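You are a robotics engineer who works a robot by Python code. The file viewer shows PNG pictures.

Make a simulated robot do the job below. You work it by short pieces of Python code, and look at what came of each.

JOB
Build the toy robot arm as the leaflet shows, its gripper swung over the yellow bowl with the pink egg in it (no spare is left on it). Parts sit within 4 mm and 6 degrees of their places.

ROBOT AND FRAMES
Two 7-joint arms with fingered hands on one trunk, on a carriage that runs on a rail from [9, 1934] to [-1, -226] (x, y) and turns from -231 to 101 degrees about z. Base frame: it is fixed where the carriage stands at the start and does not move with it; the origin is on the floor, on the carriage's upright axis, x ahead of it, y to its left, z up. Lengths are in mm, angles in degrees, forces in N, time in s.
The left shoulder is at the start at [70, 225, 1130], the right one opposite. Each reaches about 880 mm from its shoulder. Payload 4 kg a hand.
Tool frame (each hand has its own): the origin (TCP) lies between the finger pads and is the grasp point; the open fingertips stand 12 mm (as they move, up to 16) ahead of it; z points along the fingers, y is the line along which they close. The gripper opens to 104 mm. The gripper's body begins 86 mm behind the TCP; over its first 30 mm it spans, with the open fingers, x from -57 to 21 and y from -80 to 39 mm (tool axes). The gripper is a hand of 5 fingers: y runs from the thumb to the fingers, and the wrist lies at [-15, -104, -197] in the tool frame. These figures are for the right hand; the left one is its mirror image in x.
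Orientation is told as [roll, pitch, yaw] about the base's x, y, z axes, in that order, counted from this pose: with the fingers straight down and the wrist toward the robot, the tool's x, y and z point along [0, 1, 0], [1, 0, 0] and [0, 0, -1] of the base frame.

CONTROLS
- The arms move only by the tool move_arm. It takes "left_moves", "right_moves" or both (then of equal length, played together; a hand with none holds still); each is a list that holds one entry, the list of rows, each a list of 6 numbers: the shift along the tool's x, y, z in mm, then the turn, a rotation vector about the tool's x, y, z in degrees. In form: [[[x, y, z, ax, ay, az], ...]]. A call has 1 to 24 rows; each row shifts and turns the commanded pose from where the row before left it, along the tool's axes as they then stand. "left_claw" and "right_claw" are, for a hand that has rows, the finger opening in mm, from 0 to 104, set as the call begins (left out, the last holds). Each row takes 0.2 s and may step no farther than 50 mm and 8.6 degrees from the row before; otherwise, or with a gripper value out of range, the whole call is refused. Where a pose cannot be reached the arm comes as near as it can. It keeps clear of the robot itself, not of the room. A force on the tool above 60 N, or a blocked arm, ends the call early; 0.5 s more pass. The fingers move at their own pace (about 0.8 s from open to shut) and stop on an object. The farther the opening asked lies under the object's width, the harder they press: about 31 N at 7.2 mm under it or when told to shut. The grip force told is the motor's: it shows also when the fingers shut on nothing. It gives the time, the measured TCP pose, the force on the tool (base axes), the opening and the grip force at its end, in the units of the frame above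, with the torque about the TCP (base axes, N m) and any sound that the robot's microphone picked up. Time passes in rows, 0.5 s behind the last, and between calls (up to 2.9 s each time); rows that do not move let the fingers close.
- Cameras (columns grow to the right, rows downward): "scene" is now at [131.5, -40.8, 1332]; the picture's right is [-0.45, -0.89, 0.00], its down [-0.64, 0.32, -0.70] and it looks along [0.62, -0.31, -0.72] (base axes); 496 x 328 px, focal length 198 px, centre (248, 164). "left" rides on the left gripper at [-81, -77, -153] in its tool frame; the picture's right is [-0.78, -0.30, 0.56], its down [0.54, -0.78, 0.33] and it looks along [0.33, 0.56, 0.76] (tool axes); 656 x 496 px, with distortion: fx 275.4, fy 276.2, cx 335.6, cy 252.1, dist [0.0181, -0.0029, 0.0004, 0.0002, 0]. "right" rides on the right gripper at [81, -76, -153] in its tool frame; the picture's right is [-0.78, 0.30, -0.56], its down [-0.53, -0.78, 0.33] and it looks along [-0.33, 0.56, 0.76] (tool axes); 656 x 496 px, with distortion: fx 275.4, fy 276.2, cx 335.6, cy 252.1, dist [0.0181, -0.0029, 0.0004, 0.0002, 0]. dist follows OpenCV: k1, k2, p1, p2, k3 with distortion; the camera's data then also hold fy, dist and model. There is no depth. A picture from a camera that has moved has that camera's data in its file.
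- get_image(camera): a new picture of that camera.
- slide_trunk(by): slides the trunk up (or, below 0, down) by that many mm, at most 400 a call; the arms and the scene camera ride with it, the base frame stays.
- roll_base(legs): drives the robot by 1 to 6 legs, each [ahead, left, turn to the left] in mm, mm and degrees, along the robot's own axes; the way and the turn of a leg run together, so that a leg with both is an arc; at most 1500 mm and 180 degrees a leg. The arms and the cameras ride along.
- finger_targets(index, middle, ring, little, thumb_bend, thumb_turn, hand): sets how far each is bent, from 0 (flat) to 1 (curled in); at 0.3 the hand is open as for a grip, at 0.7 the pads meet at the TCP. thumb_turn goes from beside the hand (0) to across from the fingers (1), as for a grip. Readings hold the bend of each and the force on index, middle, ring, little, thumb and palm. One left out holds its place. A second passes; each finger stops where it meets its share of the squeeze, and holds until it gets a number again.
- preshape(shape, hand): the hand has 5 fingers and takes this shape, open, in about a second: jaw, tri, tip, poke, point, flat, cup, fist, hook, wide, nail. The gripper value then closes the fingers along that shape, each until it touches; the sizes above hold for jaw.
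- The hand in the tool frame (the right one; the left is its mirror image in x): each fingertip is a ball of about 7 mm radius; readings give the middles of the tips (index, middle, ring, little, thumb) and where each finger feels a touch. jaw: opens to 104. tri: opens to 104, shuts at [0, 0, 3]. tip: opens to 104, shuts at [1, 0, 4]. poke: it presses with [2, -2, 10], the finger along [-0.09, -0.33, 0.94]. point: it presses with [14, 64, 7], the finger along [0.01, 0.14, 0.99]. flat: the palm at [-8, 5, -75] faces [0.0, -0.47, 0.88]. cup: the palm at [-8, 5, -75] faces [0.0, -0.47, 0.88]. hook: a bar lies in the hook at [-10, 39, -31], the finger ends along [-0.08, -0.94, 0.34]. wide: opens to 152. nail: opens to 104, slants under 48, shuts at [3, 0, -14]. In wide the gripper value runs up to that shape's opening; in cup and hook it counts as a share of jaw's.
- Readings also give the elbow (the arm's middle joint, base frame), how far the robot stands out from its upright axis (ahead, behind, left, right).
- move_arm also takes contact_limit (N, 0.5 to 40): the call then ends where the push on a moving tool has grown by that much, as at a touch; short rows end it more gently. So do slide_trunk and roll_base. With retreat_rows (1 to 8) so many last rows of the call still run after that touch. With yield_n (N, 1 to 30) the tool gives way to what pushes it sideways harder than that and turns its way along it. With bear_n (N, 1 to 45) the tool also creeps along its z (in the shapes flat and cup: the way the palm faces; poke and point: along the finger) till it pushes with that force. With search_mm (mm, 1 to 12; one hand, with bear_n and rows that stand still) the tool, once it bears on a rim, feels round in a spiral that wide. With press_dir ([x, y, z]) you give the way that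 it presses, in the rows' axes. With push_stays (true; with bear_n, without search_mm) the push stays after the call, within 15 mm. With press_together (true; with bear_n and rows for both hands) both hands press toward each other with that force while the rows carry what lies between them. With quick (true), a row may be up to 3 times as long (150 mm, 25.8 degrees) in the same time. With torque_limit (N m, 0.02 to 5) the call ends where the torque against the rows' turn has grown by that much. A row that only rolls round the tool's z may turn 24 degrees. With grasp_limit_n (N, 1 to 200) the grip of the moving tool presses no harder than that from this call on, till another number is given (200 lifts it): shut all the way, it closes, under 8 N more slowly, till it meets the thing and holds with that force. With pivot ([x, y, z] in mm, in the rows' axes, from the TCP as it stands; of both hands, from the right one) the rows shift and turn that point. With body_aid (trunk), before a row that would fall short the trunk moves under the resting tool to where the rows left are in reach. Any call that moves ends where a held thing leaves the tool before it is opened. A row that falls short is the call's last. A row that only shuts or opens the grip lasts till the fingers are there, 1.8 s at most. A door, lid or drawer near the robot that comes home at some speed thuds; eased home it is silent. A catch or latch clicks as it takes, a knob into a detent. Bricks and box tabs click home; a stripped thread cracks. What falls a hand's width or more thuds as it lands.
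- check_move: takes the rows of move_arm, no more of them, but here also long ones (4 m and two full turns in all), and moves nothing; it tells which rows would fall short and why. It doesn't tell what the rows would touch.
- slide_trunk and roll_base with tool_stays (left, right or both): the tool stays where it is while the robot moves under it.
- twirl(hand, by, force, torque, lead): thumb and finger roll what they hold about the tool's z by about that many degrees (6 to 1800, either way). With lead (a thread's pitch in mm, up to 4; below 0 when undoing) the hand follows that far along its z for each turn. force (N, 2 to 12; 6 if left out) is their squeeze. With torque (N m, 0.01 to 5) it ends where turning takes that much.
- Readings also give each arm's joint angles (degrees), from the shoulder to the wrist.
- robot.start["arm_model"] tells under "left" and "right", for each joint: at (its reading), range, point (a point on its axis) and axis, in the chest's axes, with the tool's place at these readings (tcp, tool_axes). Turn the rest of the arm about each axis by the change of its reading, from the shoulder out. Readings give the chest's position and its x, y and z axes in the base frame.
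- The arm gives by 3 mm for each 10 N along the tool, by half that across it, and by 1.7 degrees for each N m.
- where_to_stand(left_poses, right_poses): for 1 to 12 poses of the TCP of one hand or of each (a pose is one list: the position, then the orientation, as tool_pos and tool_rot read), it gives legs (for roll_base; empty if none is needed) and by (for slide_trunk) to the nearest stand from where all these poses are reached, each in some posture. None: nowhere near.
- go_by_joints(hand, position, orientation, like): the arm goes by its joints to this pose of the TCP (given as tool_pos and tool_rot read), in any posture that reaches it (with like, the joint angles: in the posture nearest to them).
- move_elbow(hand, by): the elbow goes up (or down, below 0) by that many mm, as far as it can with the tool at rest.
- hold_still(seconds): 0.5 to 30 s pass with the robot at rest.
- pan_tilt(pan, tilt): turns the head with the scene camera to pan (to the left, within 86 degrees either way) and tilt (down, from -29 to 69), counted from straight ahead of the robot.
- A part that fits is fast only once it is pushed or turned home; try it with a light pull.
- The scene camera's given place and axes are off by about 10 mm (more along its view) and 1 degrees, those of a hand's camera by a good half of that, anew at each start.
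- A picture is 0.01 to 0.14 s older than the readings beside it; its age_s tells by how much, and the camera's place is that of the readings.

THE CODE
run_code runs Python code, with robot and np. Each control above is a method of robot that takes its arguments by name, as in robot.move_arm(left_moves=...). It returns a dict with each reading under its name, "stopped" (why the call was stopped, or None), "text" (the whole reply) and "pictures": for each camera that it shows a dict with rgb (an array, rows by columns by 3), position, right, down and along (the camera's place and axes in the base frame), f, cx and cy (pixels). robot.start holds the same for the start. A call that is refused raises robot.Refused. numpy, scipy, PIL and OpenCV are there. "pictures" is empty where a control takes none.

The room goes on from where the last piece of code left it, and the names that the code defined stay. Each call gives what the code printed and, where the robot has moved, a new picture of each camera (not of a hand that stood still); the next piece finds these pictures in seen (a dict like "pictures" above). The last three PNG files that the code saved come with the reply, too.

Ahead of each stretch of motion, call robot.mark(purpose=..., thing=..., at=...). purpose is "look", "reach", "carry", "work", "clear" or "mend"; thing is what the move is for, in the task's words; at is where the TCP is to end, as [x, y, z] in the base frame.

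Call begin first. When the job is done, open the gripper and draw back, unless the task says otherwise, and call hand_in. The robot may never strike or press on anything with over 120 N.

Request:
begin()

```text
The code runs in /workdir/runs/start0.
time: 0.0
left_tool_pos: [622.0, -63.5, 1194.2]
left_tool_rot: [-0.1, 0.0, 0.1]
left_ft_force: [0.0, 0.4, 0.4]
left_moment: [0.02, 0.03, -0.03]
left_grip_width: 103.5
left_gripper_force: 0.1
left_shape: jaw
left_bend: [0.3, 0.3, 0.3, 0.3, 0.3, 0.97]
left_finger forces: [0.0, 0.0, 0.1, 0.0, 0.1, 0.1]
left_fingertips: [[-5.9, 58.3, 3.3], [11.2, 59.0, 4.1], [27.6, 60.4, -0.1], [43.3, 57.2, -18.8], [-0.3, -58.7, 2.2]]
left_joint angles: [98.0, -6.4, -48.0, 62.2, 40.5, -109.2, 48.4]
left_elbow: [399.8, 172.3, 1191.7]
right_tool_pos: [341.5, -445.9, 1080.6]
right_tool_rot: [0.1, 0.0, 0.0]
right_ft_force: [0.1, -1.1, -0.4]
right_moment: [0.01, -0.02, -0.01]
right_grip_width: 103.8
right_gripper_force: 0.0
right_shape: jaw
right_bend: [0.3, 0.3, 0.3, 0.3, 0.3, 0.97]
right_finger forces: [0.0, 0.0, 0.0, 0.0, 0.1, 0.0]
right_fingertips: [[6.3, 58.0, 2.6], [-11.3, 59.2, 3.8], [-27.9, 58.6, 0.0], [-42.2, 56.4, -19.2], [0.1, -58.7, 2.2]]
right_joint angles: [-5.9, 68.0, 58.1, 128.3, 85.1, -109.9, 20.2]
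right_elbow: [71.9, -547.5, 1019.4]
trunk travel left (down, up): [-625.0, 315.0]
robot x, y, heading: [-1.9, -0.9, -0.1]
stands out: [698.0, 228.0, 2155.0, 615.0]
chest position: [-1.9, -0.1, 1128.6]
chest axes: [[1.0, 0.0, 0.0], [0.0, 1.0, 0.0], [0.0, 0.0, 1.0]]
head pan, tilt: [-26.6, 45.8]
at 0 s; pictures: scene, right, left
```

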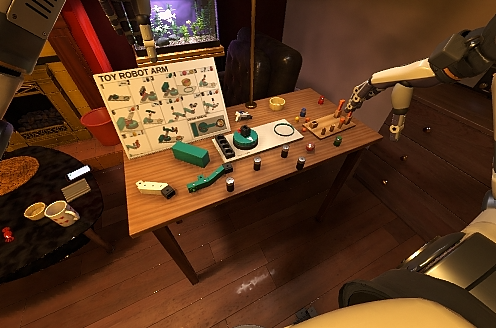

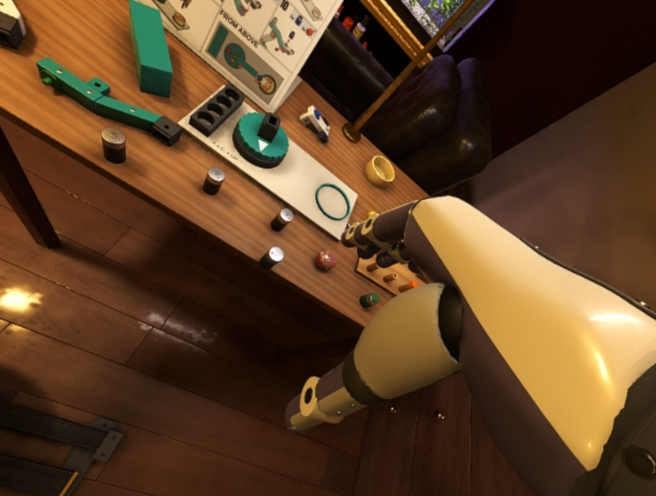

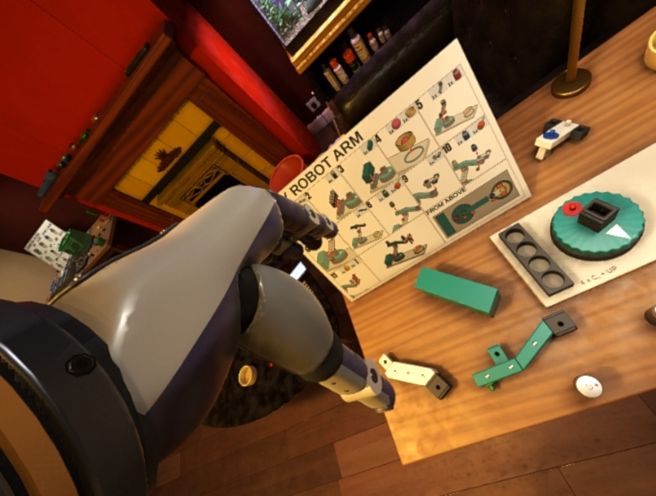

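```python
from PIL import Image
import numpy as np, os
print(os.getcwd(), os.listdir('.'))
st=robot.start
print(st.keys())
for k,p in st['pictures'].items():
    print(k,{a:(b if a!='rgb' else b.shape) for a,b in p.items()})
print(st['arm_model'])
def save(rgb,name,scale=1,box=None):
    im=Image.fromarray(np.asarray(rgb).astype(np.uint8))
    if box: im=im.crop(box)
    im=im.resize((int(im.width*scale),int(im.height*scale)),Image.LANCZOS)
    im.save(name)
save(st['pictures']['scene']['rgb'],'a.png',4,(80,50,400,250))
save(st['pictures']['left']['rgb'],'b.png',4,(270,30,560,310))
save(st['pictures']['right']['rgb'],'c.png',3,(0,0,460,340))
```

```text
/workdir/runs/start0 ['now.json', '.link', '.new', '.mark', '.shown', 'printed.txt', 'pics']
dict_keys(['stopped', 'text', 'time', 'left_tool_pos', 'left_tool_rot', 'left_ft_force', 'left_moment', 'left_grip_width', 'left_gripper_force', 'left_shape', 'left_bend', 'left_finger forces', 'left_fingertips', 'left_joint angles', 'left_elbow', 'right_tool_pos', 'right_tool_rot', 'right_ft_force', 'right_moment', 'right_grip_width', 'right_gripper_force', 'right_shape', 'right_bend', 'right_finger forces', 'right_fingertips', 'right_joint angles', 'right_elbow', 'trunk travel left (down, up)', 'robot x, y, heading', 'stands out', 'chest position', 'chest axes', 'head pan, tilt', 'pictures', 'arm_model'])
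scene {'position': array([ 131.5,  -40.8, 1332. ]), 'right': array([-0.4476, -0.8943,  0.    ]), 'down': array([-0.6415,  0.321 , -0.6967]), 'along': array([ 0.6231, -0.3118, -0.7173]), 'f': 198.5, 'cx': 248.0, 'cy': 164.0, 'age_s': 0.076, 'rgb': (328, 496, 3)}
right {'position': array([ 263.5, -366. , 1232.9]), 'right': array([ 0.2963, -0.7771,  0.5552]), 'down': array([-0.7776, -0.5338, -0.3321]), 'along': array([ 0.5545, -0.3333, -0.7625]), 'f': 275.4, 'cx': 335.6, 'cy': 252.1, 'fy': 276.2, 'dist': array([ 0.0181, -0.0029,  0.0004,  0.0002,  0.    ]), 'model': 'radial', 'age_s': 0.073, 'rgb': (496, 656, 3)}
left {'position': array([ 546.3, -145. , 1347.8]), 'right': array([-0.2947, -0.7774, -0.5558]), 'down': array([-0.7774,  0.5332, -0.3336]), 'along': array([ 0.5557,  0.3337, -0.7614]), 'f': 275.4, 'cx': 335.6, 'cy': 252.1, 'fy': 276.2, 'dist': array([ 0.0181, -0.0029,  0.0004,  0.0002,  0.    ]), 'model': 'radial', 'age_s': 0.101, 'rgb': (496, 656, 3)}
{'left': {'at': [97.96, -6.43, -48.02, 62.22, 40.49, -109.2, 48.38], 'range': [[-66.0, 170.0], [-23.0, 147.0], [-147.0, 147.0], [2.0, 144.0], [-164.0, 164.0], [-115.0, 115.0], [-172.0, 172.0]], 'point': [[70.0, 155.0, 0.0], [70.0, 225.0, 0.0], [170.4, 213.6, 14.0], [401.1, 172.1, 59.8], [451.2, 104.8, 121.7], [517.4, -48.8, 261.0], [550.5, -48.8, 217.0]], 'axis': [[0.0, -1.0, 0.0], [-0.1385, 0.0, 0.9904], [-0.9841, 0.112, -0.1376], [0.0288, -0.6646, -0.7466], [-0.3039, 0.7058, -0.64], [-0.5965, -0.6647, -0.4499], [-0.6017, -0.0007, 0.7987]], 'slides': [False, False, False, False, False, False, False], 'tcp': [621.8, -63.7, 63.7], 'tool_axes': [[-0.001, 1.0, 0.0001], [1.0, 0.001, -0.0002], [-0.0002, 0.0001, -1.0]]}, 'right': {'at': [-5.9, 67.99, 58.12, 128.27, 85.08, -109.91, 20.19], 'range': [[-66.0, 170.0], [-23.0,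 147.0], [-147.0, 147.0], [2.0, 144.0], [-164.0, 164.0], [-115.0, 115.0], [-172.0, 172.0]], 'point': [[70.0, -155.0, 0.0], [70.0, -225.0, 0.0], [66.0, -319.6, -38.0], [69.0, -546.6, -112.2], [127.1, -531.9, -26.7], [235.9, -461.3, 148.0], [268.9, -461.3, 104.1]], 'axis': [[0.0, -1.0, 0.0], [-0.9947, 0.0, 0.1028], [-0.0385, -0.9271, -0.3727], [-0.7944, -0.1979, 0.5743], [0.4998, 0.3244, 0.8031], [0.2758, -0.9386, 0.2074], [0.6017, 0.0003, -0.7987]], 'slides': [False, False, False, False, False, False, False], 'tcp': [340.3, -446.2, -49.2], 'tool_axes': [[-0.0001, 1.0, 0.0003], [1.0, 0.0001, -0.0001], [-0.0001, 0.0003, -1.0]]}}
at 0 s; pictures: a.png, b.png, c.png
```

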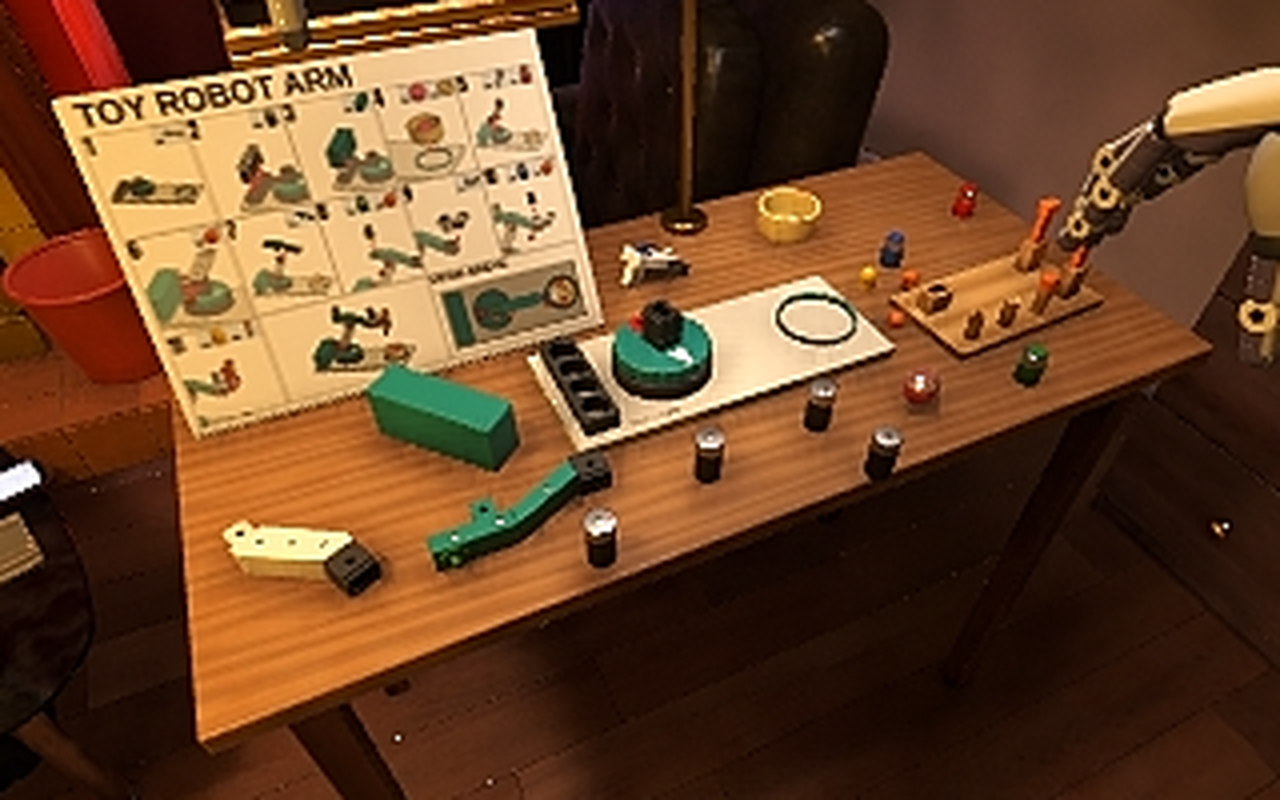

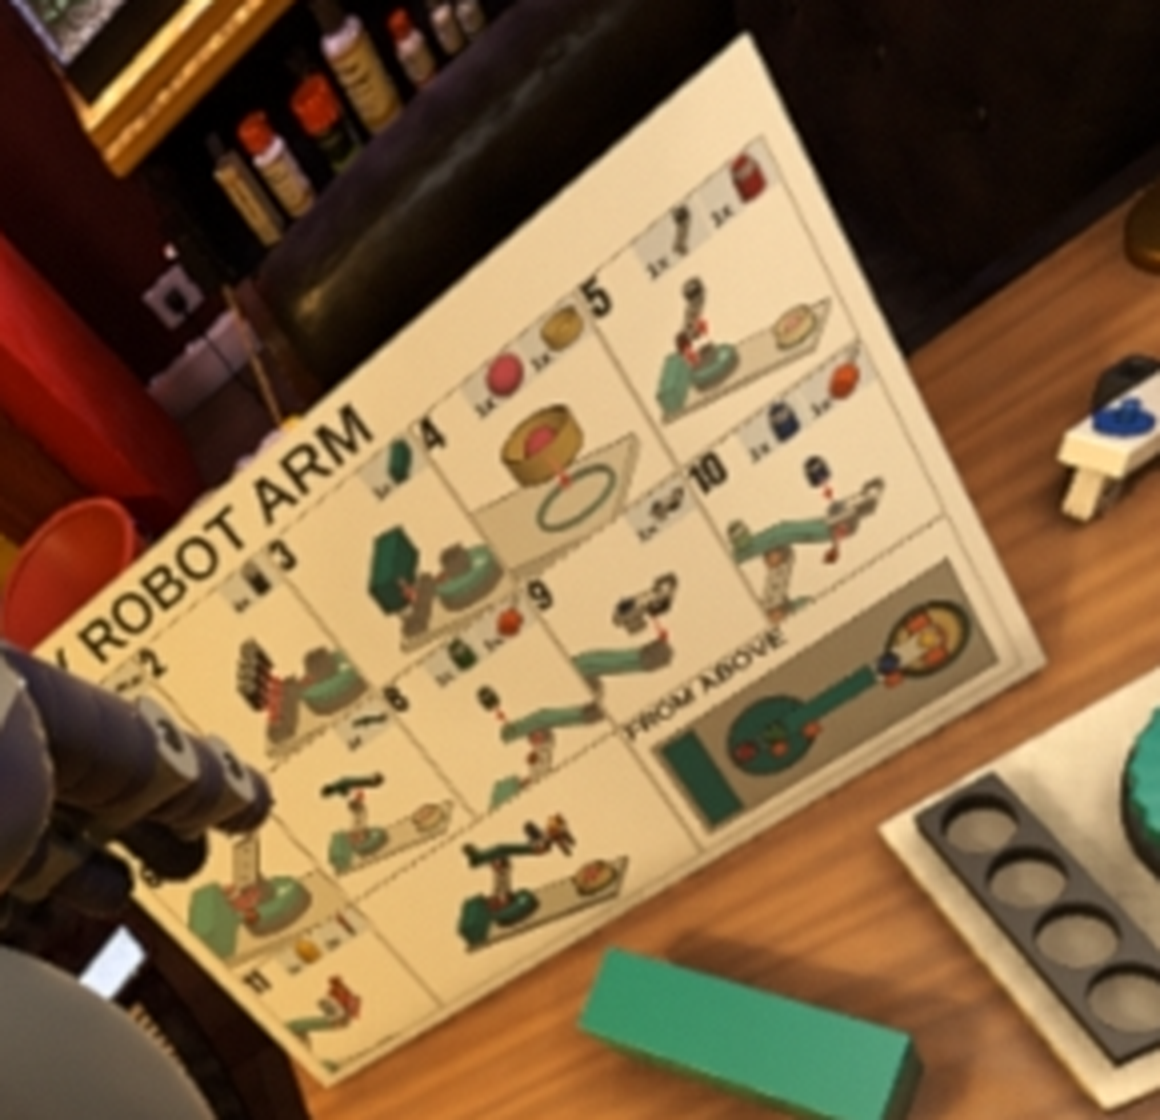

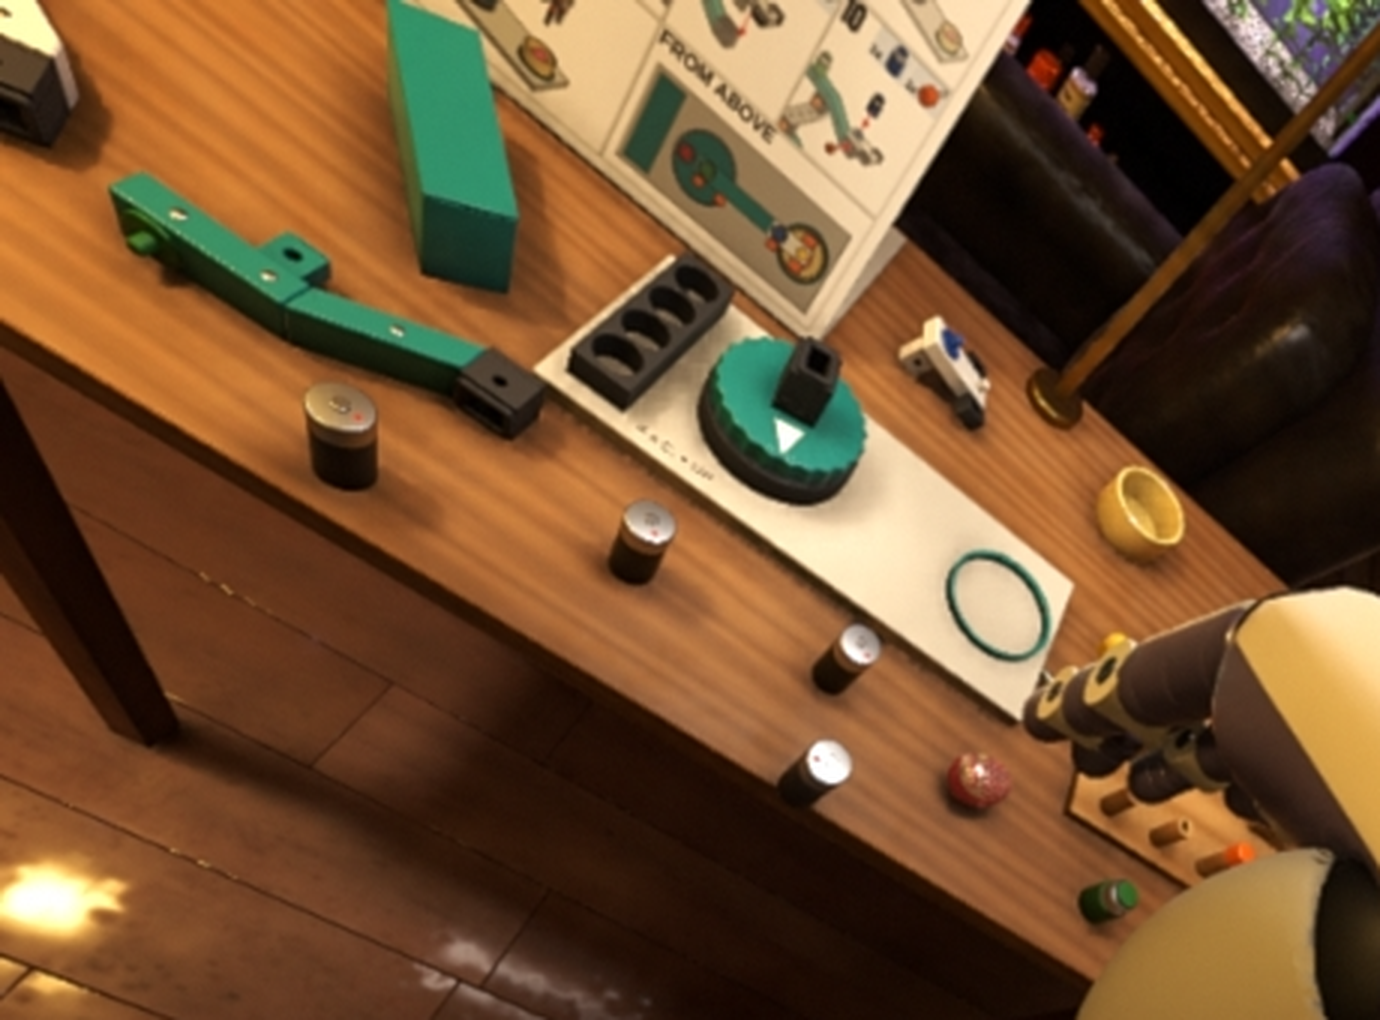

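```python
import cv2
from scipy.spatial.transform import Rotation as Rot
np.set_printoptions(precision=1,suppress=True,linewidth=200)
def KD(p):
    K=np.array([[p['f'],0,p['cx']],[0,p.get('fy',p['f']),p['cy']],[0,0,1.]])
    D=np.array(p.get('dist',np.zeros(5)),float)
    return K,D
def Rc(p): return np.stack([p['right'],p['down'],p['along']],1)
def ray(p,uv):
    K,D=KD(p)
    x=cv2.undistortPoints(np.array([[uv]],float),K,D)[0,0]
    d=Rc(p)@np.array([x[0],x[1],1.]); return np.array(p['position'],float),d/np.linalg.norm(d)
def proj(p,X):
    K,D=KD(p); X=np.atleast_2d(np.array(X,float))
    Xc=(X-p['position'])@Rc(p)
    x=Xc[:,0]/Xc[:,2]; y=Xc[:,1]/Xc[:,2]; r2=x*x+y*y
    rad=1+D[0]*r2+D[1]*r2*r2+D[4]*r2**3
    xd=x*rad+2*D[2]*x*y+D[3]*(r2+2*x*x); yd=y*rad+D[2]*(r2+2*y*y)+2*D[3]*x*y
    return np.stack([K[0,0]*xd+K[0,2],K[1,1]*yd+K[1,2]],1)
def onz(p,uv,z):
    o,d=ray(p,uv); return o+d*(z-o[2])/d[2]
def tri(*obs):
    A=np.zeros((3,3));b=np.zeros(3);rs=[]
    for p,uv in obs:
        o,d=ray(p,uv); M=np.eye(3)-np.outer(d,d); A+=M;b+=M@o; rs.append((o,M))
    X=np.linalg.solve(A,b)
    return X,[round(float(np.linalg.norm(M@(X-o))),1) for o,M in rs]
def rect(p,O,U,V,w,h,s):
    # picture of plane O+u*U+v*V, u in 0..w, v in 0..h (mm), s px per mm
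    uu,vv=np.meshgrid(np.arange(int(w*s))/s,np.arange(int(h*s))/s)
    X=np.array(O,float)+uu[...,None]*np.array(U,float)+vv[...,None]*np.array(V,float)
    uv=proj(p,X.reshape(-1,3)).reshape(uu.shape+(2,)).astype(np.float32)
    return cv2.remap(np.asarray(p['rgb']).astype(np.uint8),uv[...,0],uv[...,1],cv2.INTER_CUBIC)
def crop(p,name,box,scale=4,pts=None,grid=True):
    from PIL import ImageDraw
    im=Image.fromarray(np.asarray(p['rgb']).astype(np.uint8)).crop(box)
    im=im.resize((int(im.width*scale),int(im.height*scale)),Image.BICUBIC)
    d=ImageDraw.Draw(im)
    if grid:
        step=10 if scale>=6 else 20
        for u in range((box[0]//step+1)*step,box[2],step):
            x=(u+0.5-box[0])*scale; d.line([(x,0),(x,6)],fill=(255,255,0)); d.text((x+2,6),str(u),fill=(255,255,0))
        for v in range((box[1]//step+1)*step,box[3],step):
            y=(v+0.5-box[1])*scale; d.line([(0,y),(6,y)],fill=(255,255,0)); d.text((8,y-5),str(v),fill=(255,255,0))
    if pts is not None:
        for u,v in pts:
            x=(u+0.5-box[0])*scale;y=(v+0.5-box[1])*scale
            d.line([(x-5,y),(x+5,y)],fill=(255,0,255)); d.line([(x,y-5),(x,y+5)],fill=(255,0,255))
    im.save(name); return im
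S0=st['pictures']['scene'];L0=st['pictures']['left'];R0=st['pictures']['right']
print('leaf BR',tri((S0,(231,131)),(L0,(531,195.5)),(R0,(272,111))))
print('leaf TR',tri((S0,(213.5,57)),(L0,(457,38))))
print('leaf BL',tri((S0,(128.5,159)),(L0,(352,301))))
print('plate far-left',tri((S0,(212,138.5)),(L0,(490,237)),(R0,(223.5,85.5))))
print('plate near-left',tri((S0,(225,162)),(L0,(547,306)),(R0,(178.5,122.5))))
print('table near-left',tri((S0,(130,235)),(L0,(402,463))))
print('batt1 top',tri((S0,(230,180)),(L0,(589,385)),(R0,(113,136))))
print('bowl',tri((S0,(277,101)),(R0,(382,167))))
print(os.listdir('pics'))
```

```text
leaf BR (array([ 798.8, -298.1,  803.7]), [6.9, 7.8, 7.1])
leaf TR (array([ 918.8, -292. , 1075.4]), [3.4, 3.4])
leaf BL (array([804.9, 110.6, 806.4]), [12.4, 12.4])
plate far-left (array([ 766.4, -202.9,  810.3]), [13.3, 7.8, 13.3])
plate near-left (array([ 623.2, -202.3,  807.2]), [10.9, 9.5, 11.1])
table near-left (array([498. , 136.2, 788. ]), [10.9, 10.9])
batt1 top (array([ 514.8, -177.7,  835.2]), [10.0, 10.2, 11.4])
bowl (array([ 884.4, -584. ,  828.5]), [10.8, 10.8])
['001_scene.png', '001_right.png', '000_scene.png', '000_left.json', '001_right.json', '000_left.png', '000_scene.json', '000_right.png', '001_left.png', '001_left.json', '001_scene.json', '000_right.json']
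at 0 s; pictures: none, as the robot has not moved
```

```python
def rectH(p,corners,W,H):
    # corners TL,TR,BR,BL pixel
    K,D=KD(p)
    c=cv2.undistortPoints(np.array([corners],float),K,D,P=K)[0].astype(np.float32)
    und=cv2.undistort(np.asarray(p['rgb']).astype(np.uint8),K,D)
    M=cv2.getPerspectiveTransform(c,np.float32([[0,0],[W,0],[W,H],[0,H]]))
    return cv2.warpPerspective(und,M,(W,H),flags=cv2.INTER_LANCZOS4)
BR=tri((S0,(231,131)),(L0,(531,195.5)))[0];TR=tri((S0,(213.5,57)),(L0,(457,38)))[0];BL=tri((S0,(128.5,159)),(L0,(352,301)))[0]
TL=BL+TR-BR
tl=proj(L0,TL)[0]-proj(L0,BL)[0]+np.array([352,301.])
print(tl,np.linalg.norm(BR-BL),np.linalg.norm(TR-BR))
Image.fromarray(rectH(L0,[tl,(457,38),(531,195.5),(352,301)],1640,1160)).save('a.png')
Image.fromarray(rectH(S0,[(93,74.5),(213.5,57),(231,131),(128.5,159)],1230,870)).save('b.png')
```

```text
[253.  216.7] 408.6995072083509 291.6660151499555
Traceback (most recent call last):
  File "code3", line 13, in <module>
    Image.fromarray(rectH(L0,[tl,(457,38),(531,195.5),(352,301)],1640,1160)).save('a.png')
                    ~~~~~^^^^^^^^^^^^^^^^^^^^^^^^^^^^^^^^^^^^^^^^^^^^^^^^^^
  File "code3", line 7, in rectH
    M=cv2.getPerspectiveTransform(c,np.float32([[0,0],[W,0],[W,H],[0,H]]))
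cv2.error: OpenCV(4.12.0) /io/opencv/modules/imgproc/src/imgwarp.cpp:3565: error: (-215:Assertion failed) src.checkVector(2, CV_32F) == 4 && dst.checkVector(2, CV_32F) == 4 in function 'getPerspectiveTransform'
at 0 s; pictures: none, as the robot has not moved
```

```python
def rectH(p,corners,W,H):
    K,D=KD(p)
    c=cv2.undistortPoints(np.array(corners,float).reshape(-1,1,2),K,D,P=K).reshape(-1,2).astype(np.float32)
    M=cv2.getPerspectiveTransform(np.float32([[0,0],[W,0],[W,H],[0,H]]),c)
    uu,vv=np.meshgrid(np.arange(W),np.arange(H))
    q=np.stack([uu,vv,np.ones_like(uu)],-1)@M.T; q=q[...,:2]/q[...,2:]
    x=(q[...,0]-K[0,2])/K[0,0];y=(q[...,1]-K[1,2])/K[1,1];r2=x*x+y*y
    rad=1+D[0]*r2+D[1]*r2*r2
    xd=x*rad+2*D[2]*x*y+D[3]*(r2+2*x*x); yd=y*rad+D[2]*(r2+2*y*y)+2*D[3]*x*y
    return cv2.remap(np.asarray(p['rgb']).astype(np.uint8),(K[0,0]*xd+K[0,2]).astype(np.float32),(K[1,1]*yd+K[1,2]).astype(np.float32),cv2.INTER_LANCZOS4)
Image.fromarray(rectH(L0,[tl,(457,38),(531,195.5),(352,301)],1640,1160)).save('a.png')
Image.fromarray(rectH(S0,[(93,74.5),(213.5,57),(231,131),(128.5,159)],1230,870)).save('b.png')
```

```text
at 0 s; pictures: a.png, b.png
```

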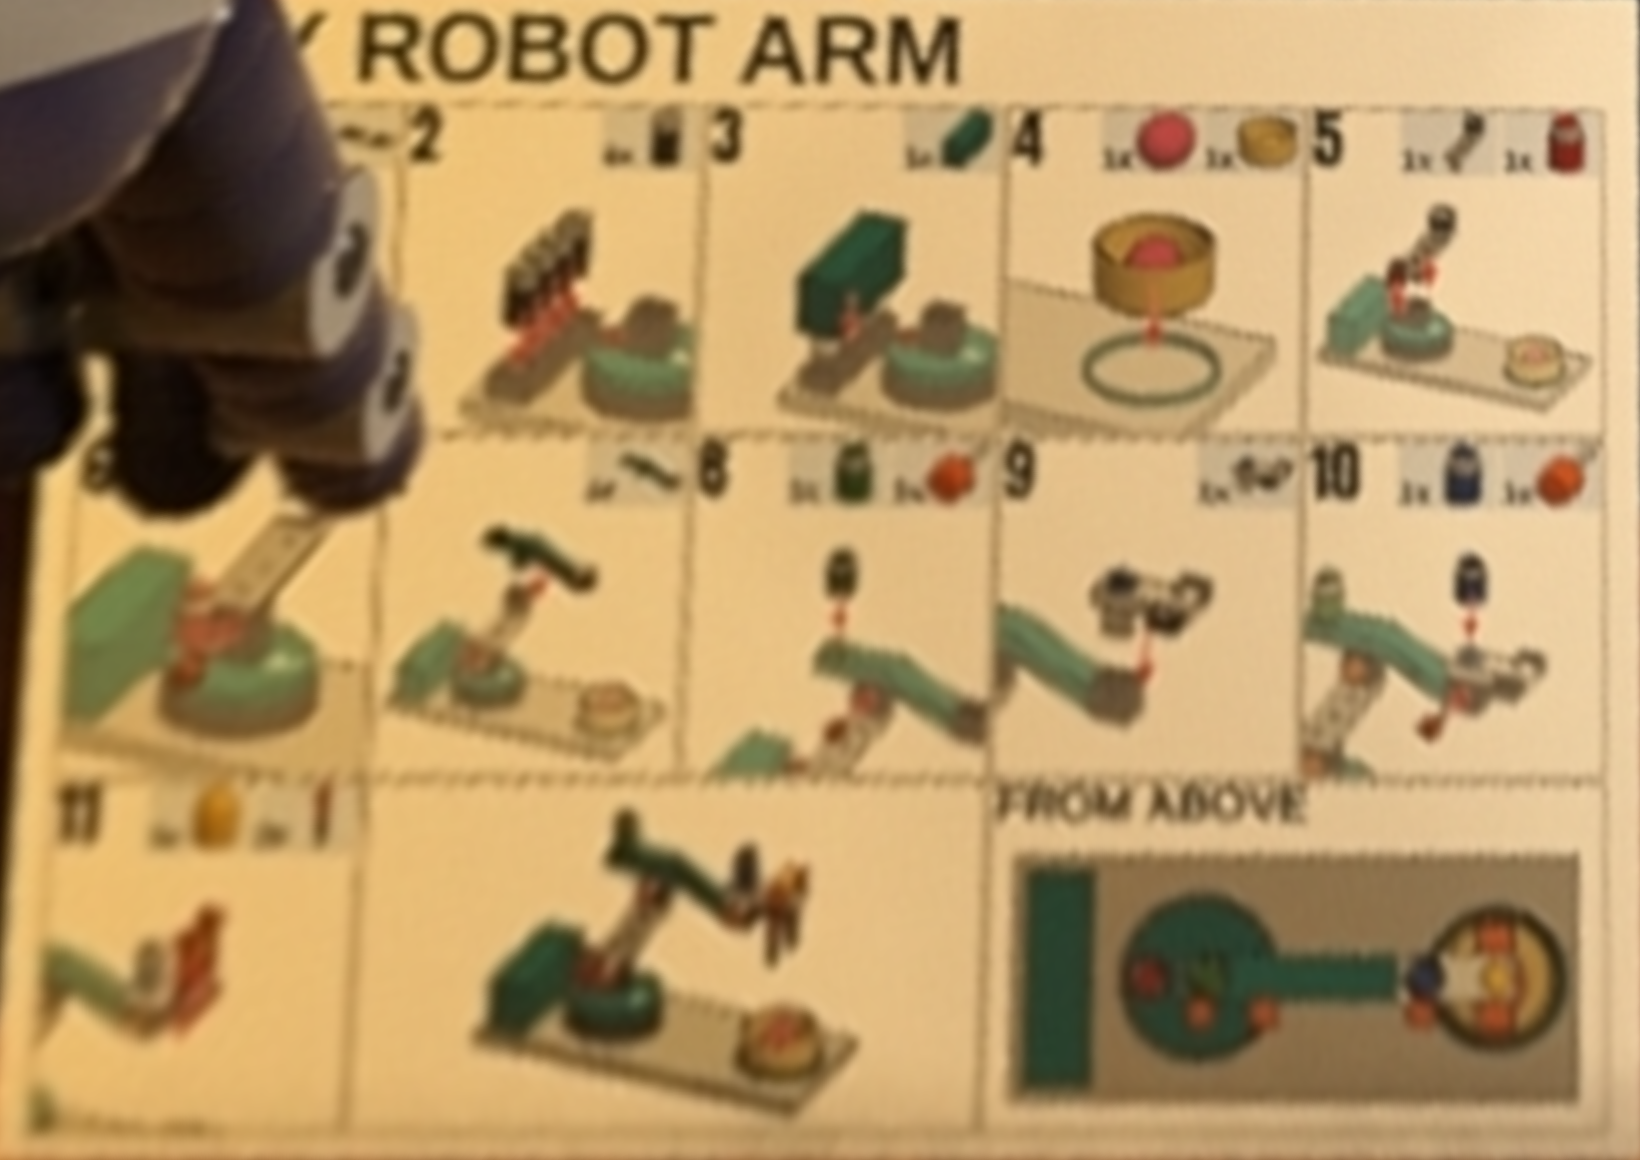

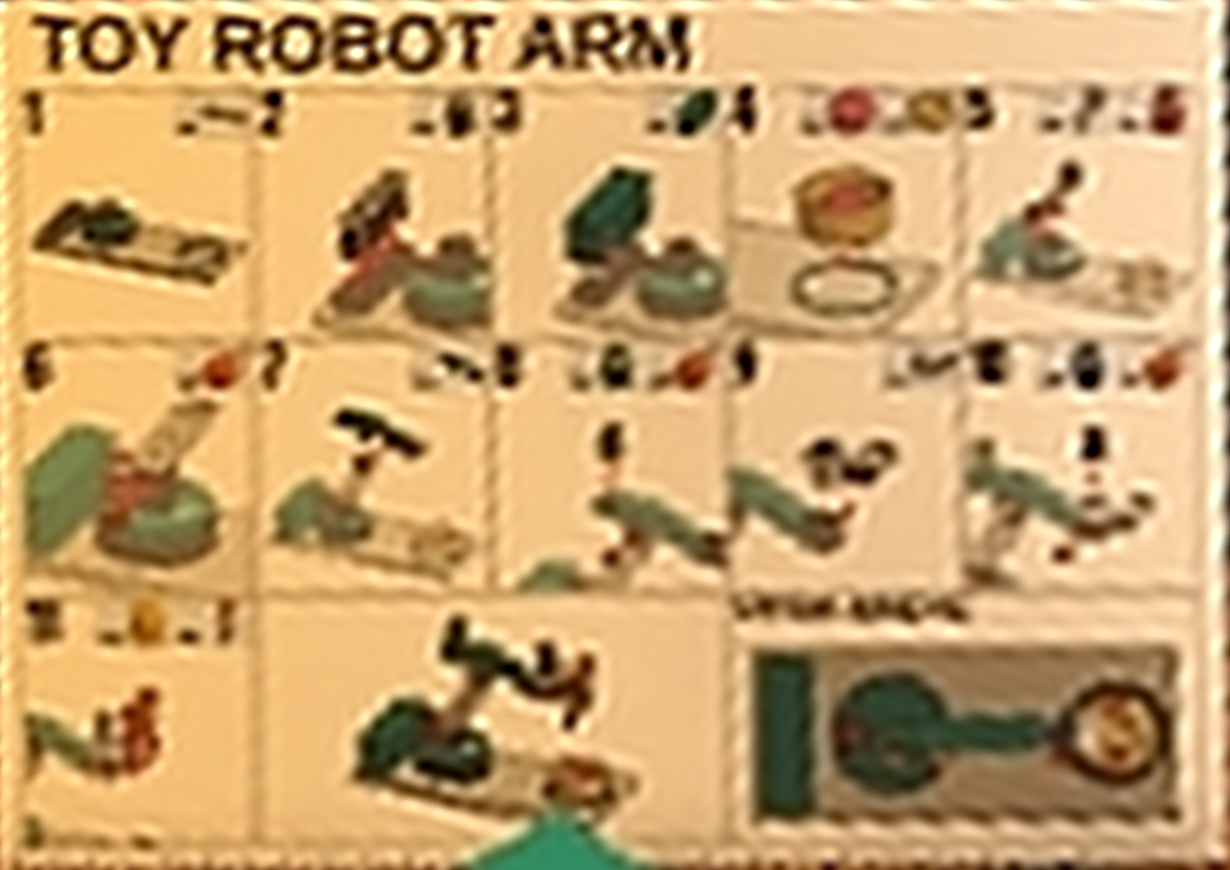

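```python
from PIL import ImageDraw
def topview(p,z,x0,x1,y0,y1,s,name=None,grid=50):
    # up = +x, right = -y
    a=rect(p,[x1,y1,z],[0,-1,0],[-1,0,0],y1-y0,x1-x0,s)
    im=Image.fromarray(a); d=ImageDraw.Draw(im)
    for y in range(int(np.ceil(y0/grid)*grid),int(y1),grid):
        u=(y1-y)*s; d.line([(u,0),(u,8)],fill=(255,255,0)); d.text((u+2,8),str(y),fill=(255,255,0))
        for x in range(int(np.ceil(x0/grid)*grid),int(x1),grid):
            v=(x1-x)*s; d.ellipse([u-1,v-1,u+1,v+1],fill=(0,255,255))
    for x in range(int(np.ceil(x0/grid)*grid),int(x1),grid):
        v=(x1-x)*s; d.line([(0,v),(8,v)],fill=(255,255,0)); d.text((10,v-5),str(x),fill=(255,255,0))
    if name: im.save(name)
    return im
topview(S0,795,420,1050,-1000,200,1.3,'a.png')
topview(R0,795,420,1050,-1000,200,1.3,'b.png')
topview(L0,795,420,1050,-1000,200,1.3,'c.png')
```

```text
at 0 s; pictures: a.png, b.png, c.png
```

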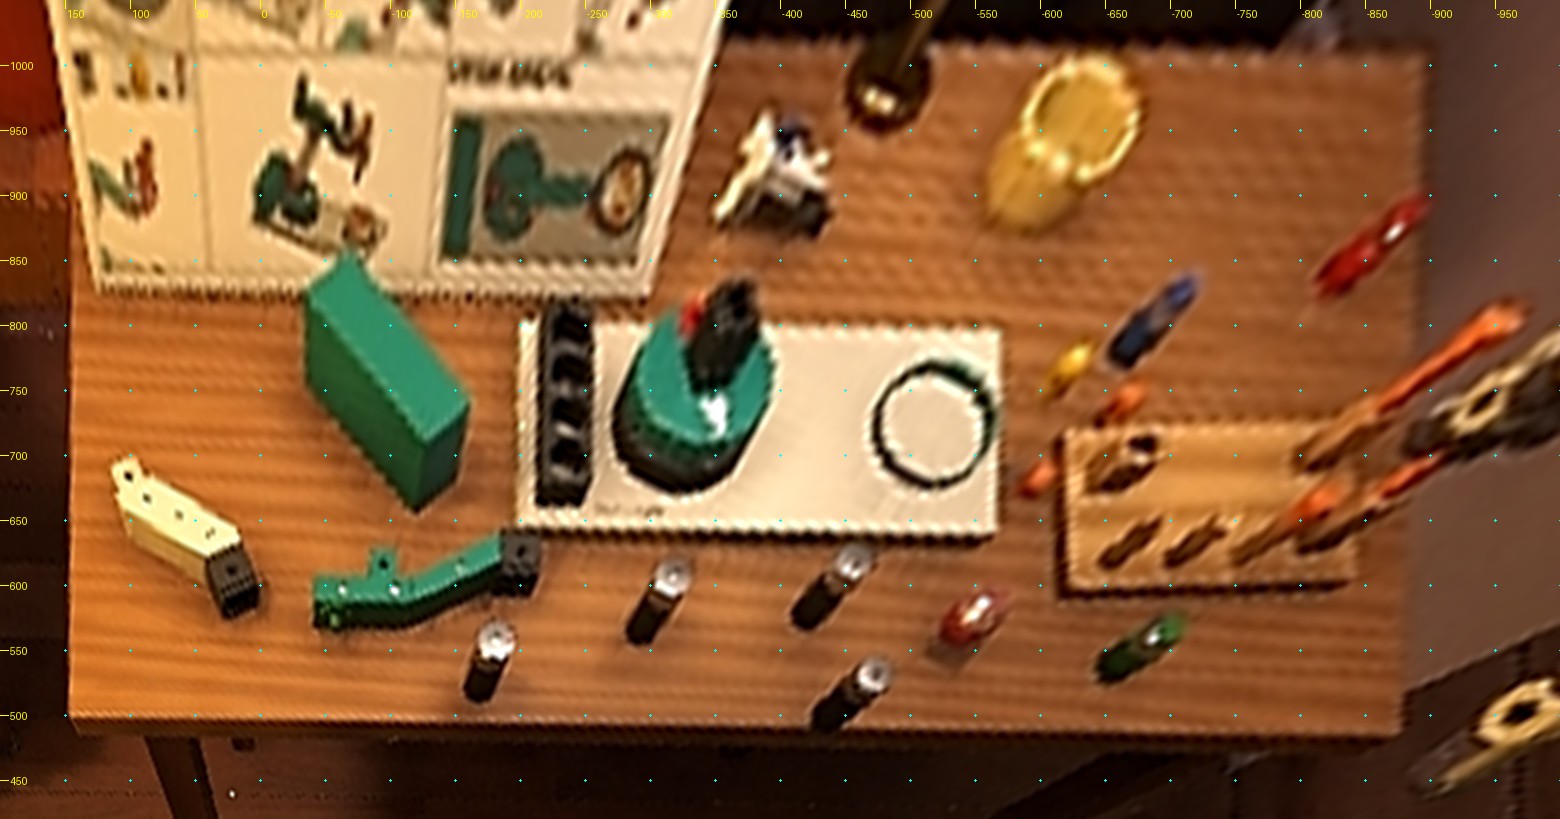

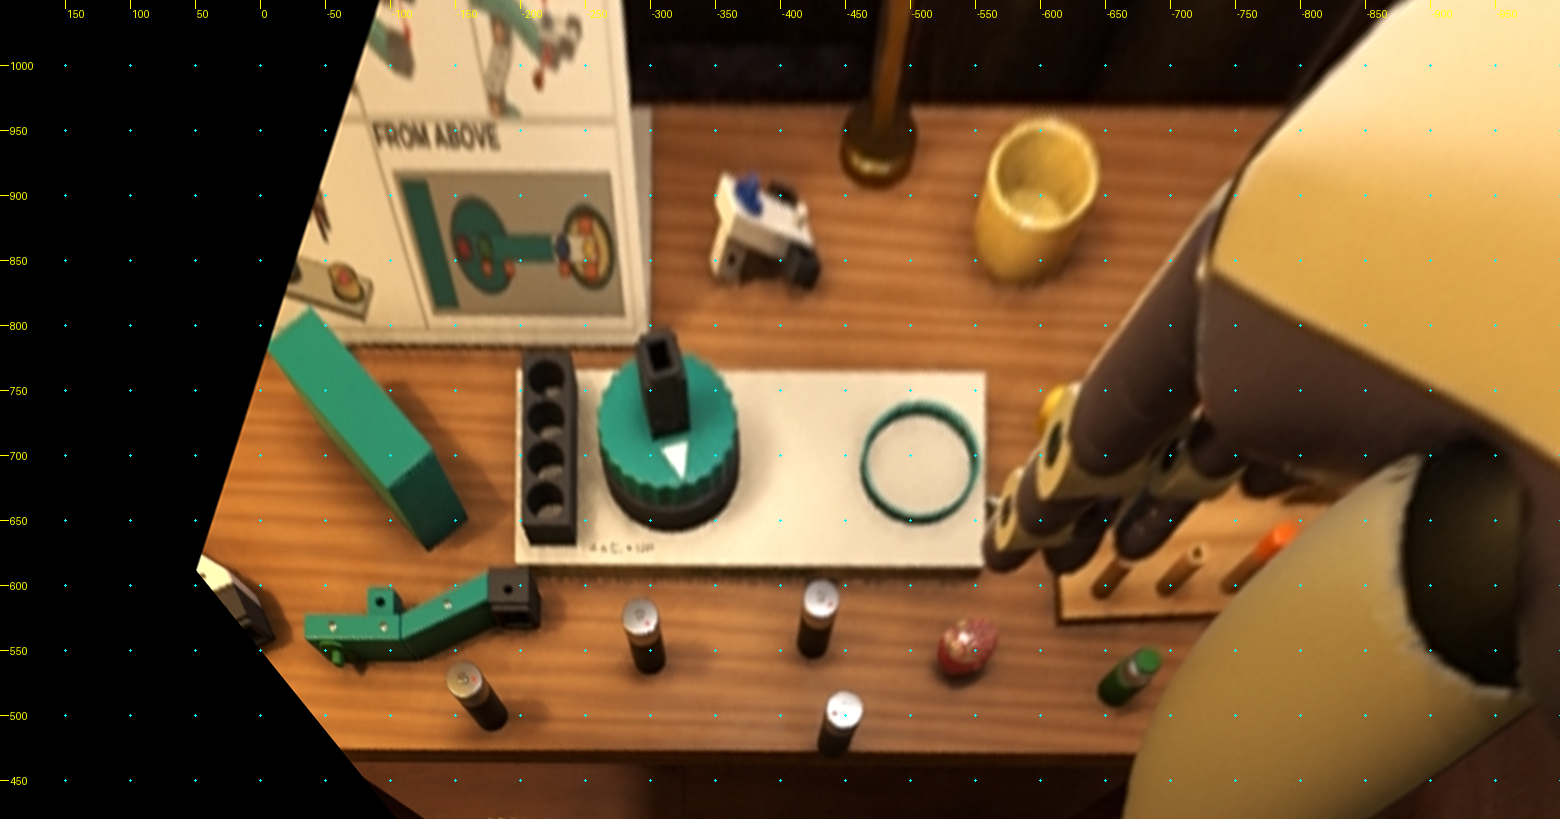

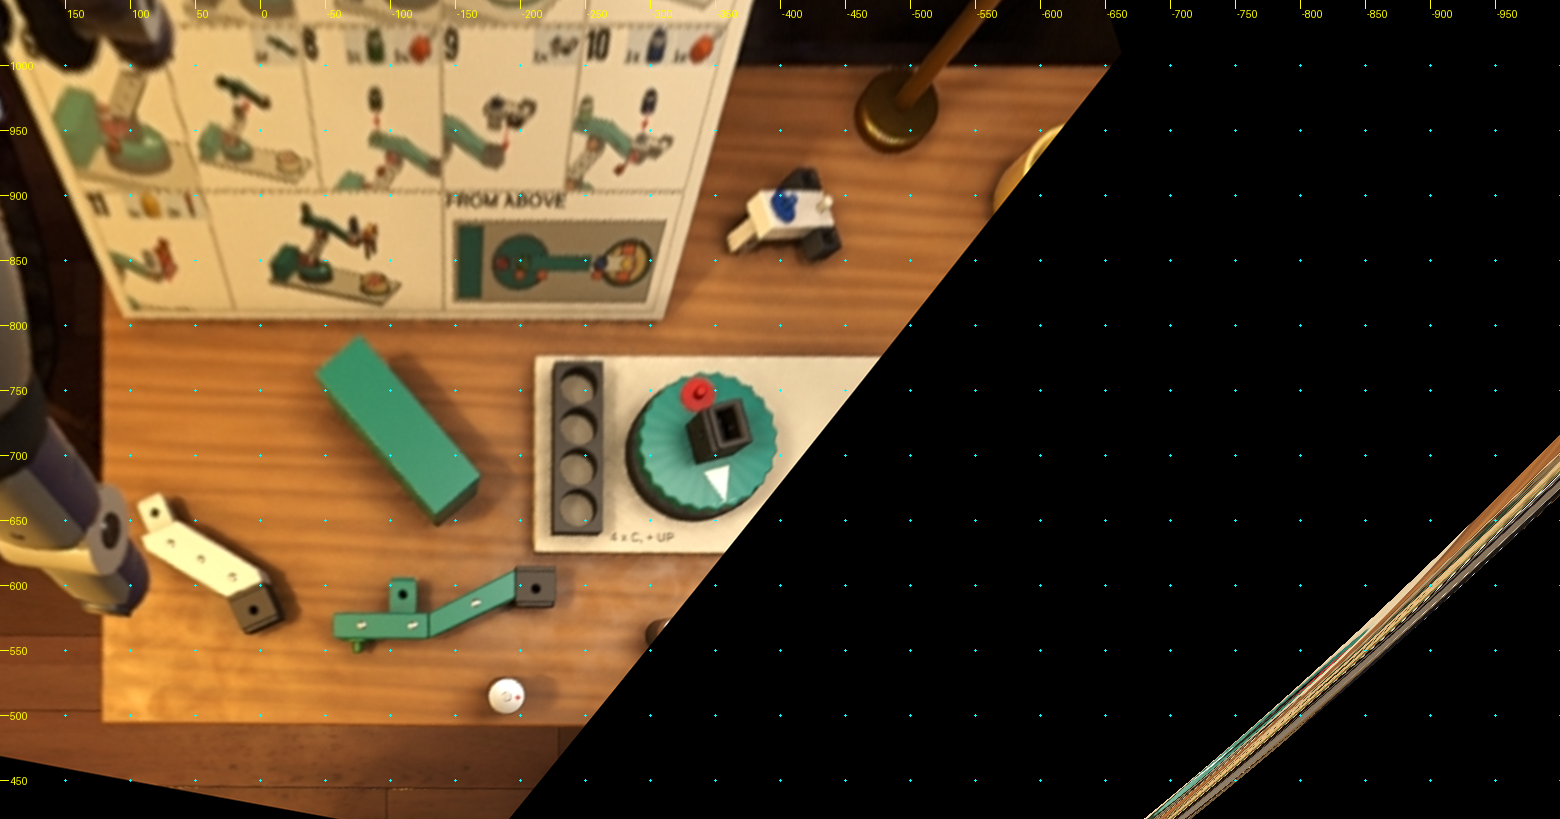

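```python
AM=st['arm_model']
B0=np.array([[0,1,0],[1,0,0],[0,0,-1.]]).T   # columns tool x,y,z in base
def rpy2R(rpy): return Rot.from_euler('xyz',rpy,degrees=True).as_matrix()@B0
def R2rpy(R): return Rot.from_matrix(R@B0.T).as_euler('xyz',degrees=True)
def rv(v): return Rot.from_rotvec(np.radians(v)).as_matrix()
def fk(h,q,full=False):
    m=AM[h]; R=np.eye(3); t=np.zeros(3); pts=[];axs=[]
    for i in range(7):
        p=np.array(m['point'][i]);a=np.array(m['axis'][i]);a=a/np.linalg.norm(a)
        pts.append(R@p+t);axs.append(R@a)
        Ri=rv(a*(q[i]-m['at'][i]))
        t=R@(p-Ri@p)+t; R=R@Ri
    P=R@np.array(m['tcp'])+t; Q=R@np.array(m['tool_axes']).T
    if full: return P,Q,np.array(pts),np.array(axs)
    return P,Q
for h in ('left','right'):
    P,Q,pts,axs=fk(h,np.zeros(7),True); print(h,P,'\n',pts,'\n',np.round(axs,2).tolist(),'\n',np.round(Q.T,2).tolist())
print('knobs',tri((S0,(404,158)),(R0,(440,414))),tri((S0,(386,181)),(R0,(392,408))))
print('floor line',onz(S0,(357,172),0),onz(S0,(420,235),0))
print('pole',tri((S0,(252,104)),(R0,(352,133)),(L0,(571,83))))
print(robot.where_to_stand(right_poses=[[560,-290,850,0,0,0],[750,-230,860,0,0,60],[880,-590,840,0,-25,0],[810,-820,830,0,-25,0]]))
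```

```text
left [  34.7  210.1 -880.4] 
 [[  70.   155.     0. ]
 [  70.   225.     0. ]
 [  70.   225.  -102. ]
 [  90.   225.  -340. ]
 [  70.1  225.  -442.3]
 [  70.   225.1 -660. ]
 [  70.   225.  -715.1]] 
 [[0.0, -1.0, 0.0], [1.0, 0.0, 0.0], [0.0, 0.0, 1.0], [-0.0, -1.0, -0.0], [0.0, -0.0, 1.0], [-0.0, -1.0, 0.0], [0.0, -0.0, 1.0]] 
 [[-0.0, 1.0, -0.0], [0.8, 0.0, -0.6], [-0.6, -0.0, -0.8]]
right [  34.5 -210.  -880.4] 
 [[  70.  -155.     0. ]
 [  70.  -225.     0. ]
 [  69.9 -225.  -102. ]
 [  89.9 -225.  -340. ]
 [  69.9 -225.  -442.5]
 [  69.8 -225.  -660.1]
 [  69.7 -225.  -715. ]] 
 [[0.0, -1.0, 0.0], [-1.0, 0.0, 0.0], [0.0, -0.0, -1.0], [-0.0, -1.0, 0.0], [-0.0, -0.0, -1.0], [-0.0, -1.0, 0.0], [-0.0, -0.0, -1.0]] 
 [[0.0, 1.0, -0.0], [0.8, -0.0, -0.6], [-0.6, -0.0, -0.8]]
knobs (array([  486.1, -1312.1,   472.5]), [6.7, 6.7]) (array([  464.3, -1231.8,   313.9]), [5.1, 5.1])
floor line [  759.6 -1452.4     0. ] [  139.5 -1380.2     0. ]
pole (array([ 956.2, -481.2,  801.4]), [11.4, 14.3, 4.4])
{'stopped': None, 'text': 'legs: None\nby: None', 'legs': None, 'by': None, 'pictures': {}}
at 0 s; pictures: scene
```

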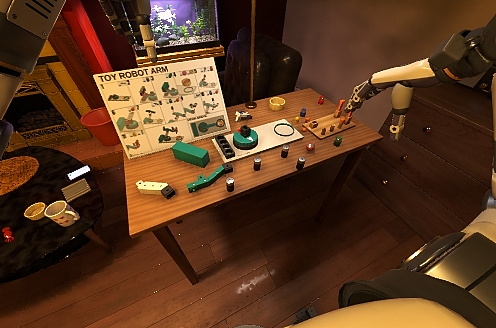

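```python
Q0=np.array([[0,1,0],[0.7987,0,-0.6017],[-0.6017,0,-0.7987]]).T
WT={'right':np.array([-15,-104.4,-197.2]),'left':np.array([15,-104.4,-197.2])}
LIM=np.array(AM['left']['range'])
def Rx(a): return rv([a,0,0])
def Ry(a): return rv([0,a,0])
def Rz(a): return rv([0,0,a])
def ik_all(h,P,R,chest,head=0,step=6):
    s=1 if h=='left' else -1
    C=Rz(head); P=C.T@(np.array(P,float)-chest); R=C.T@R
    S=np.array([70,225*s,0.]); W=P+R@WT[h]; d=W-S; L=np.linalg.norm(d)
    a=np.hypot(20,340);b=np.hypot(20,320)
    c=(L*L-a*a-b*b)/(2*a*b)
    if abs(c)>1: return np.zeros((0,7)),np.zeros((0,3)),L
    q4=np.degrees(np.arccos(c)+np.arctan2(20,340)+np.arctan2(20,320))
    R4=Ry(-q4); v=np.array([20,0,-340.])+R4@np.array([-20,0,-320.])
    Ra=Rot.align_vectors([d],[v])[0].as_matrix()
    ph=np.radians(np.arange(0,360,step))
    R123=Rot.from_rotvec(ph[:,None]*d/L).as_matrix()@Ra
    e=Rot.from_matrix(R123).as_euler('YXZ',degrees=True)
    Rw=np.transpose(R123@R4,(0,2,1))@R@Q0.T
    f=Rot.from_matrix(Rw).as_euler('ZYZ',degrees=True)
    E=(S+R123@np.array([20,0,-340.]))@C.T+chest
    wrap=lambda x:(x+180)%360-180
    out=[];el=[]
    for e2 in (e,np.stack([e[:,0]+180,180-e[:,1],e[:,2]+180],1)):
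        for f2 in (f,np.stack([f[:,0]+180,-f[:,1],f[:,2]+180],1)):
            q=wrap(np.stack([-e2[:,0],s*e2[:,1],s*e2[:,2],np.full(len(e),q4),s*f2[:,0],-f2[:,1],s*f2[:,2]],1))
            ok=np.all((q>=LIM[:,0])&(q<=LIM[:,1]),1)
            out.append(q[ok]);el.append(E[ok])
    return np.concatenate(out),np.concatenate(el),L
def margin(q): return np.minimum(q-LIM[:,0],LIM[:,1]-q).min(-1)
import warnings; warnings.filterwarnings('ignore')
for h in ('left','right'):
    qs,el,L=ik_all(h,st[h+'_tool_pos'],rpy2R(st[h+'_tool_rot']),np.array(st['chest position']),step=2)
    i=np.argmin(np.abs(qs-st[h+'_joint angles']).sum(1)); print(h,qs[i],st[h+'_joint angles'],el[i],L,len(qs))
def best(h,P,R,chest,head=0,neg=True):
    qs,el,L=ik_all(h,P,R,np.array(chest,float),head)
    if neg is not None and len(qs):
        k=(qs[:,5]<0)==neg; qs=qs[k];el=el[k]
    if len(qs)==0: return 'none L=%d'%L
    m=np.minimum(qs-LIM[:,0],LIM[:,1]-qs); m[:,3]=np.minimum(m[:,3]+40,LIM[3,1]-qs[:,3]); m=m.min(1)
    i=np.argmax(m); return 'm=%d L=%d q=%s el=%s'%(m[i],L,np.round(qs[i]).astype(int).tolist(),np.round(el[i]).astype(int).tolist())
for cz in (1130,1230):
  ch=[0,-226,cz]
  for yaw in (-90,-60,-30,0,30,60,90):
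    print(cz,yaw,'R',best('right',[750,-230,860],rpy2R([0,0,yaw]),ch),' | L',best('left',[750,-230,860],rpy2R([0,0,yaw]),ch))
```

```text
left [  98.6   -6.3  -48.6   61.4   41.3 -108.6   48.4] [98.0, -6.4, -48.0, 62.2, 40.5, -109.2, 48.4] [ 398.7  172.7 1191.8] 587.9925924681588 141
right [  -6.3   68.7   57.9  127.9   85.2 -109.1   20.5] [-5.9, 68.0, 58.1, 128.3, 85.1, -109.9, 20.2] [  66.8 -548.  1020.3] 326.46255735602807 181
1130 -90 R none L=743  | L none L=709
1130 -60 R none L=689  | L m=20 L=658 q=[83, -3, -87, 18, 112, -57, -48] el=[406, -37, 1090]
1130 -30 R m=15 L=641 q=[84, -7, -92, 35, 51, -74, 79] el=[403, -389, 1092]  | L m=29 L=623 q=[82, 7, -87, 46, 76, -49, 12] el=[407, 20, 1083]
1130 0 R m=27 L=615 q=[83, 5, -91, 50, 56, -60, 55] el=[408, -458, 1089]  | L m=26 L=618 q=[83, 3, -90, 48, 56, -60, 55] el=[408, -2, 1088]
1130 30 R m=31 L=621 q=[82, 8, -88, 47, 76, -49, 12] el=[406, -480, 1084]  | L m=14 L=645 q=[83, -9, -91, 32, 50, -74, 79] el=[400, -73, 1091]
1130 60 R m=22 L=656 q=[83, -1, -88, 21, 112, -57, -48] el=[407, -426, 1090]  | L none L=693
1130 90 R none L=708  | L none L=747
1230 -90 R none L=760  | L none L=726
1230 -60 R none L=707  | L none L=676
1230 -30 R m=5 L=660 q=[74, -17, -92, 12, 47, -61, 75] el=[375, -330, 1140]  | L m=24 L=642 q=[73, 2, -88, 34, 76, -40, 5] el=[396, -11, 1133]
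1230 0 R m=23 L=635 q=[74, 0, -92, 39, 51, -51, 55] el=[397, -431, 1136]  | L m=21 L=637 q=[74, -1, -92, 37, 51, -51, 54] el=[396, -30, 1135]
1230 30 R m=26 L=640 q=[73, 3, -88, 35, 77, -40, 5] el=[397, -450, 1133]  | L none L=663
1230 60 R none L=674  | L none L=710
1230 90 R none L=725  | L none L=763
at 0 s; pictures: none, as the robot has not moved
```

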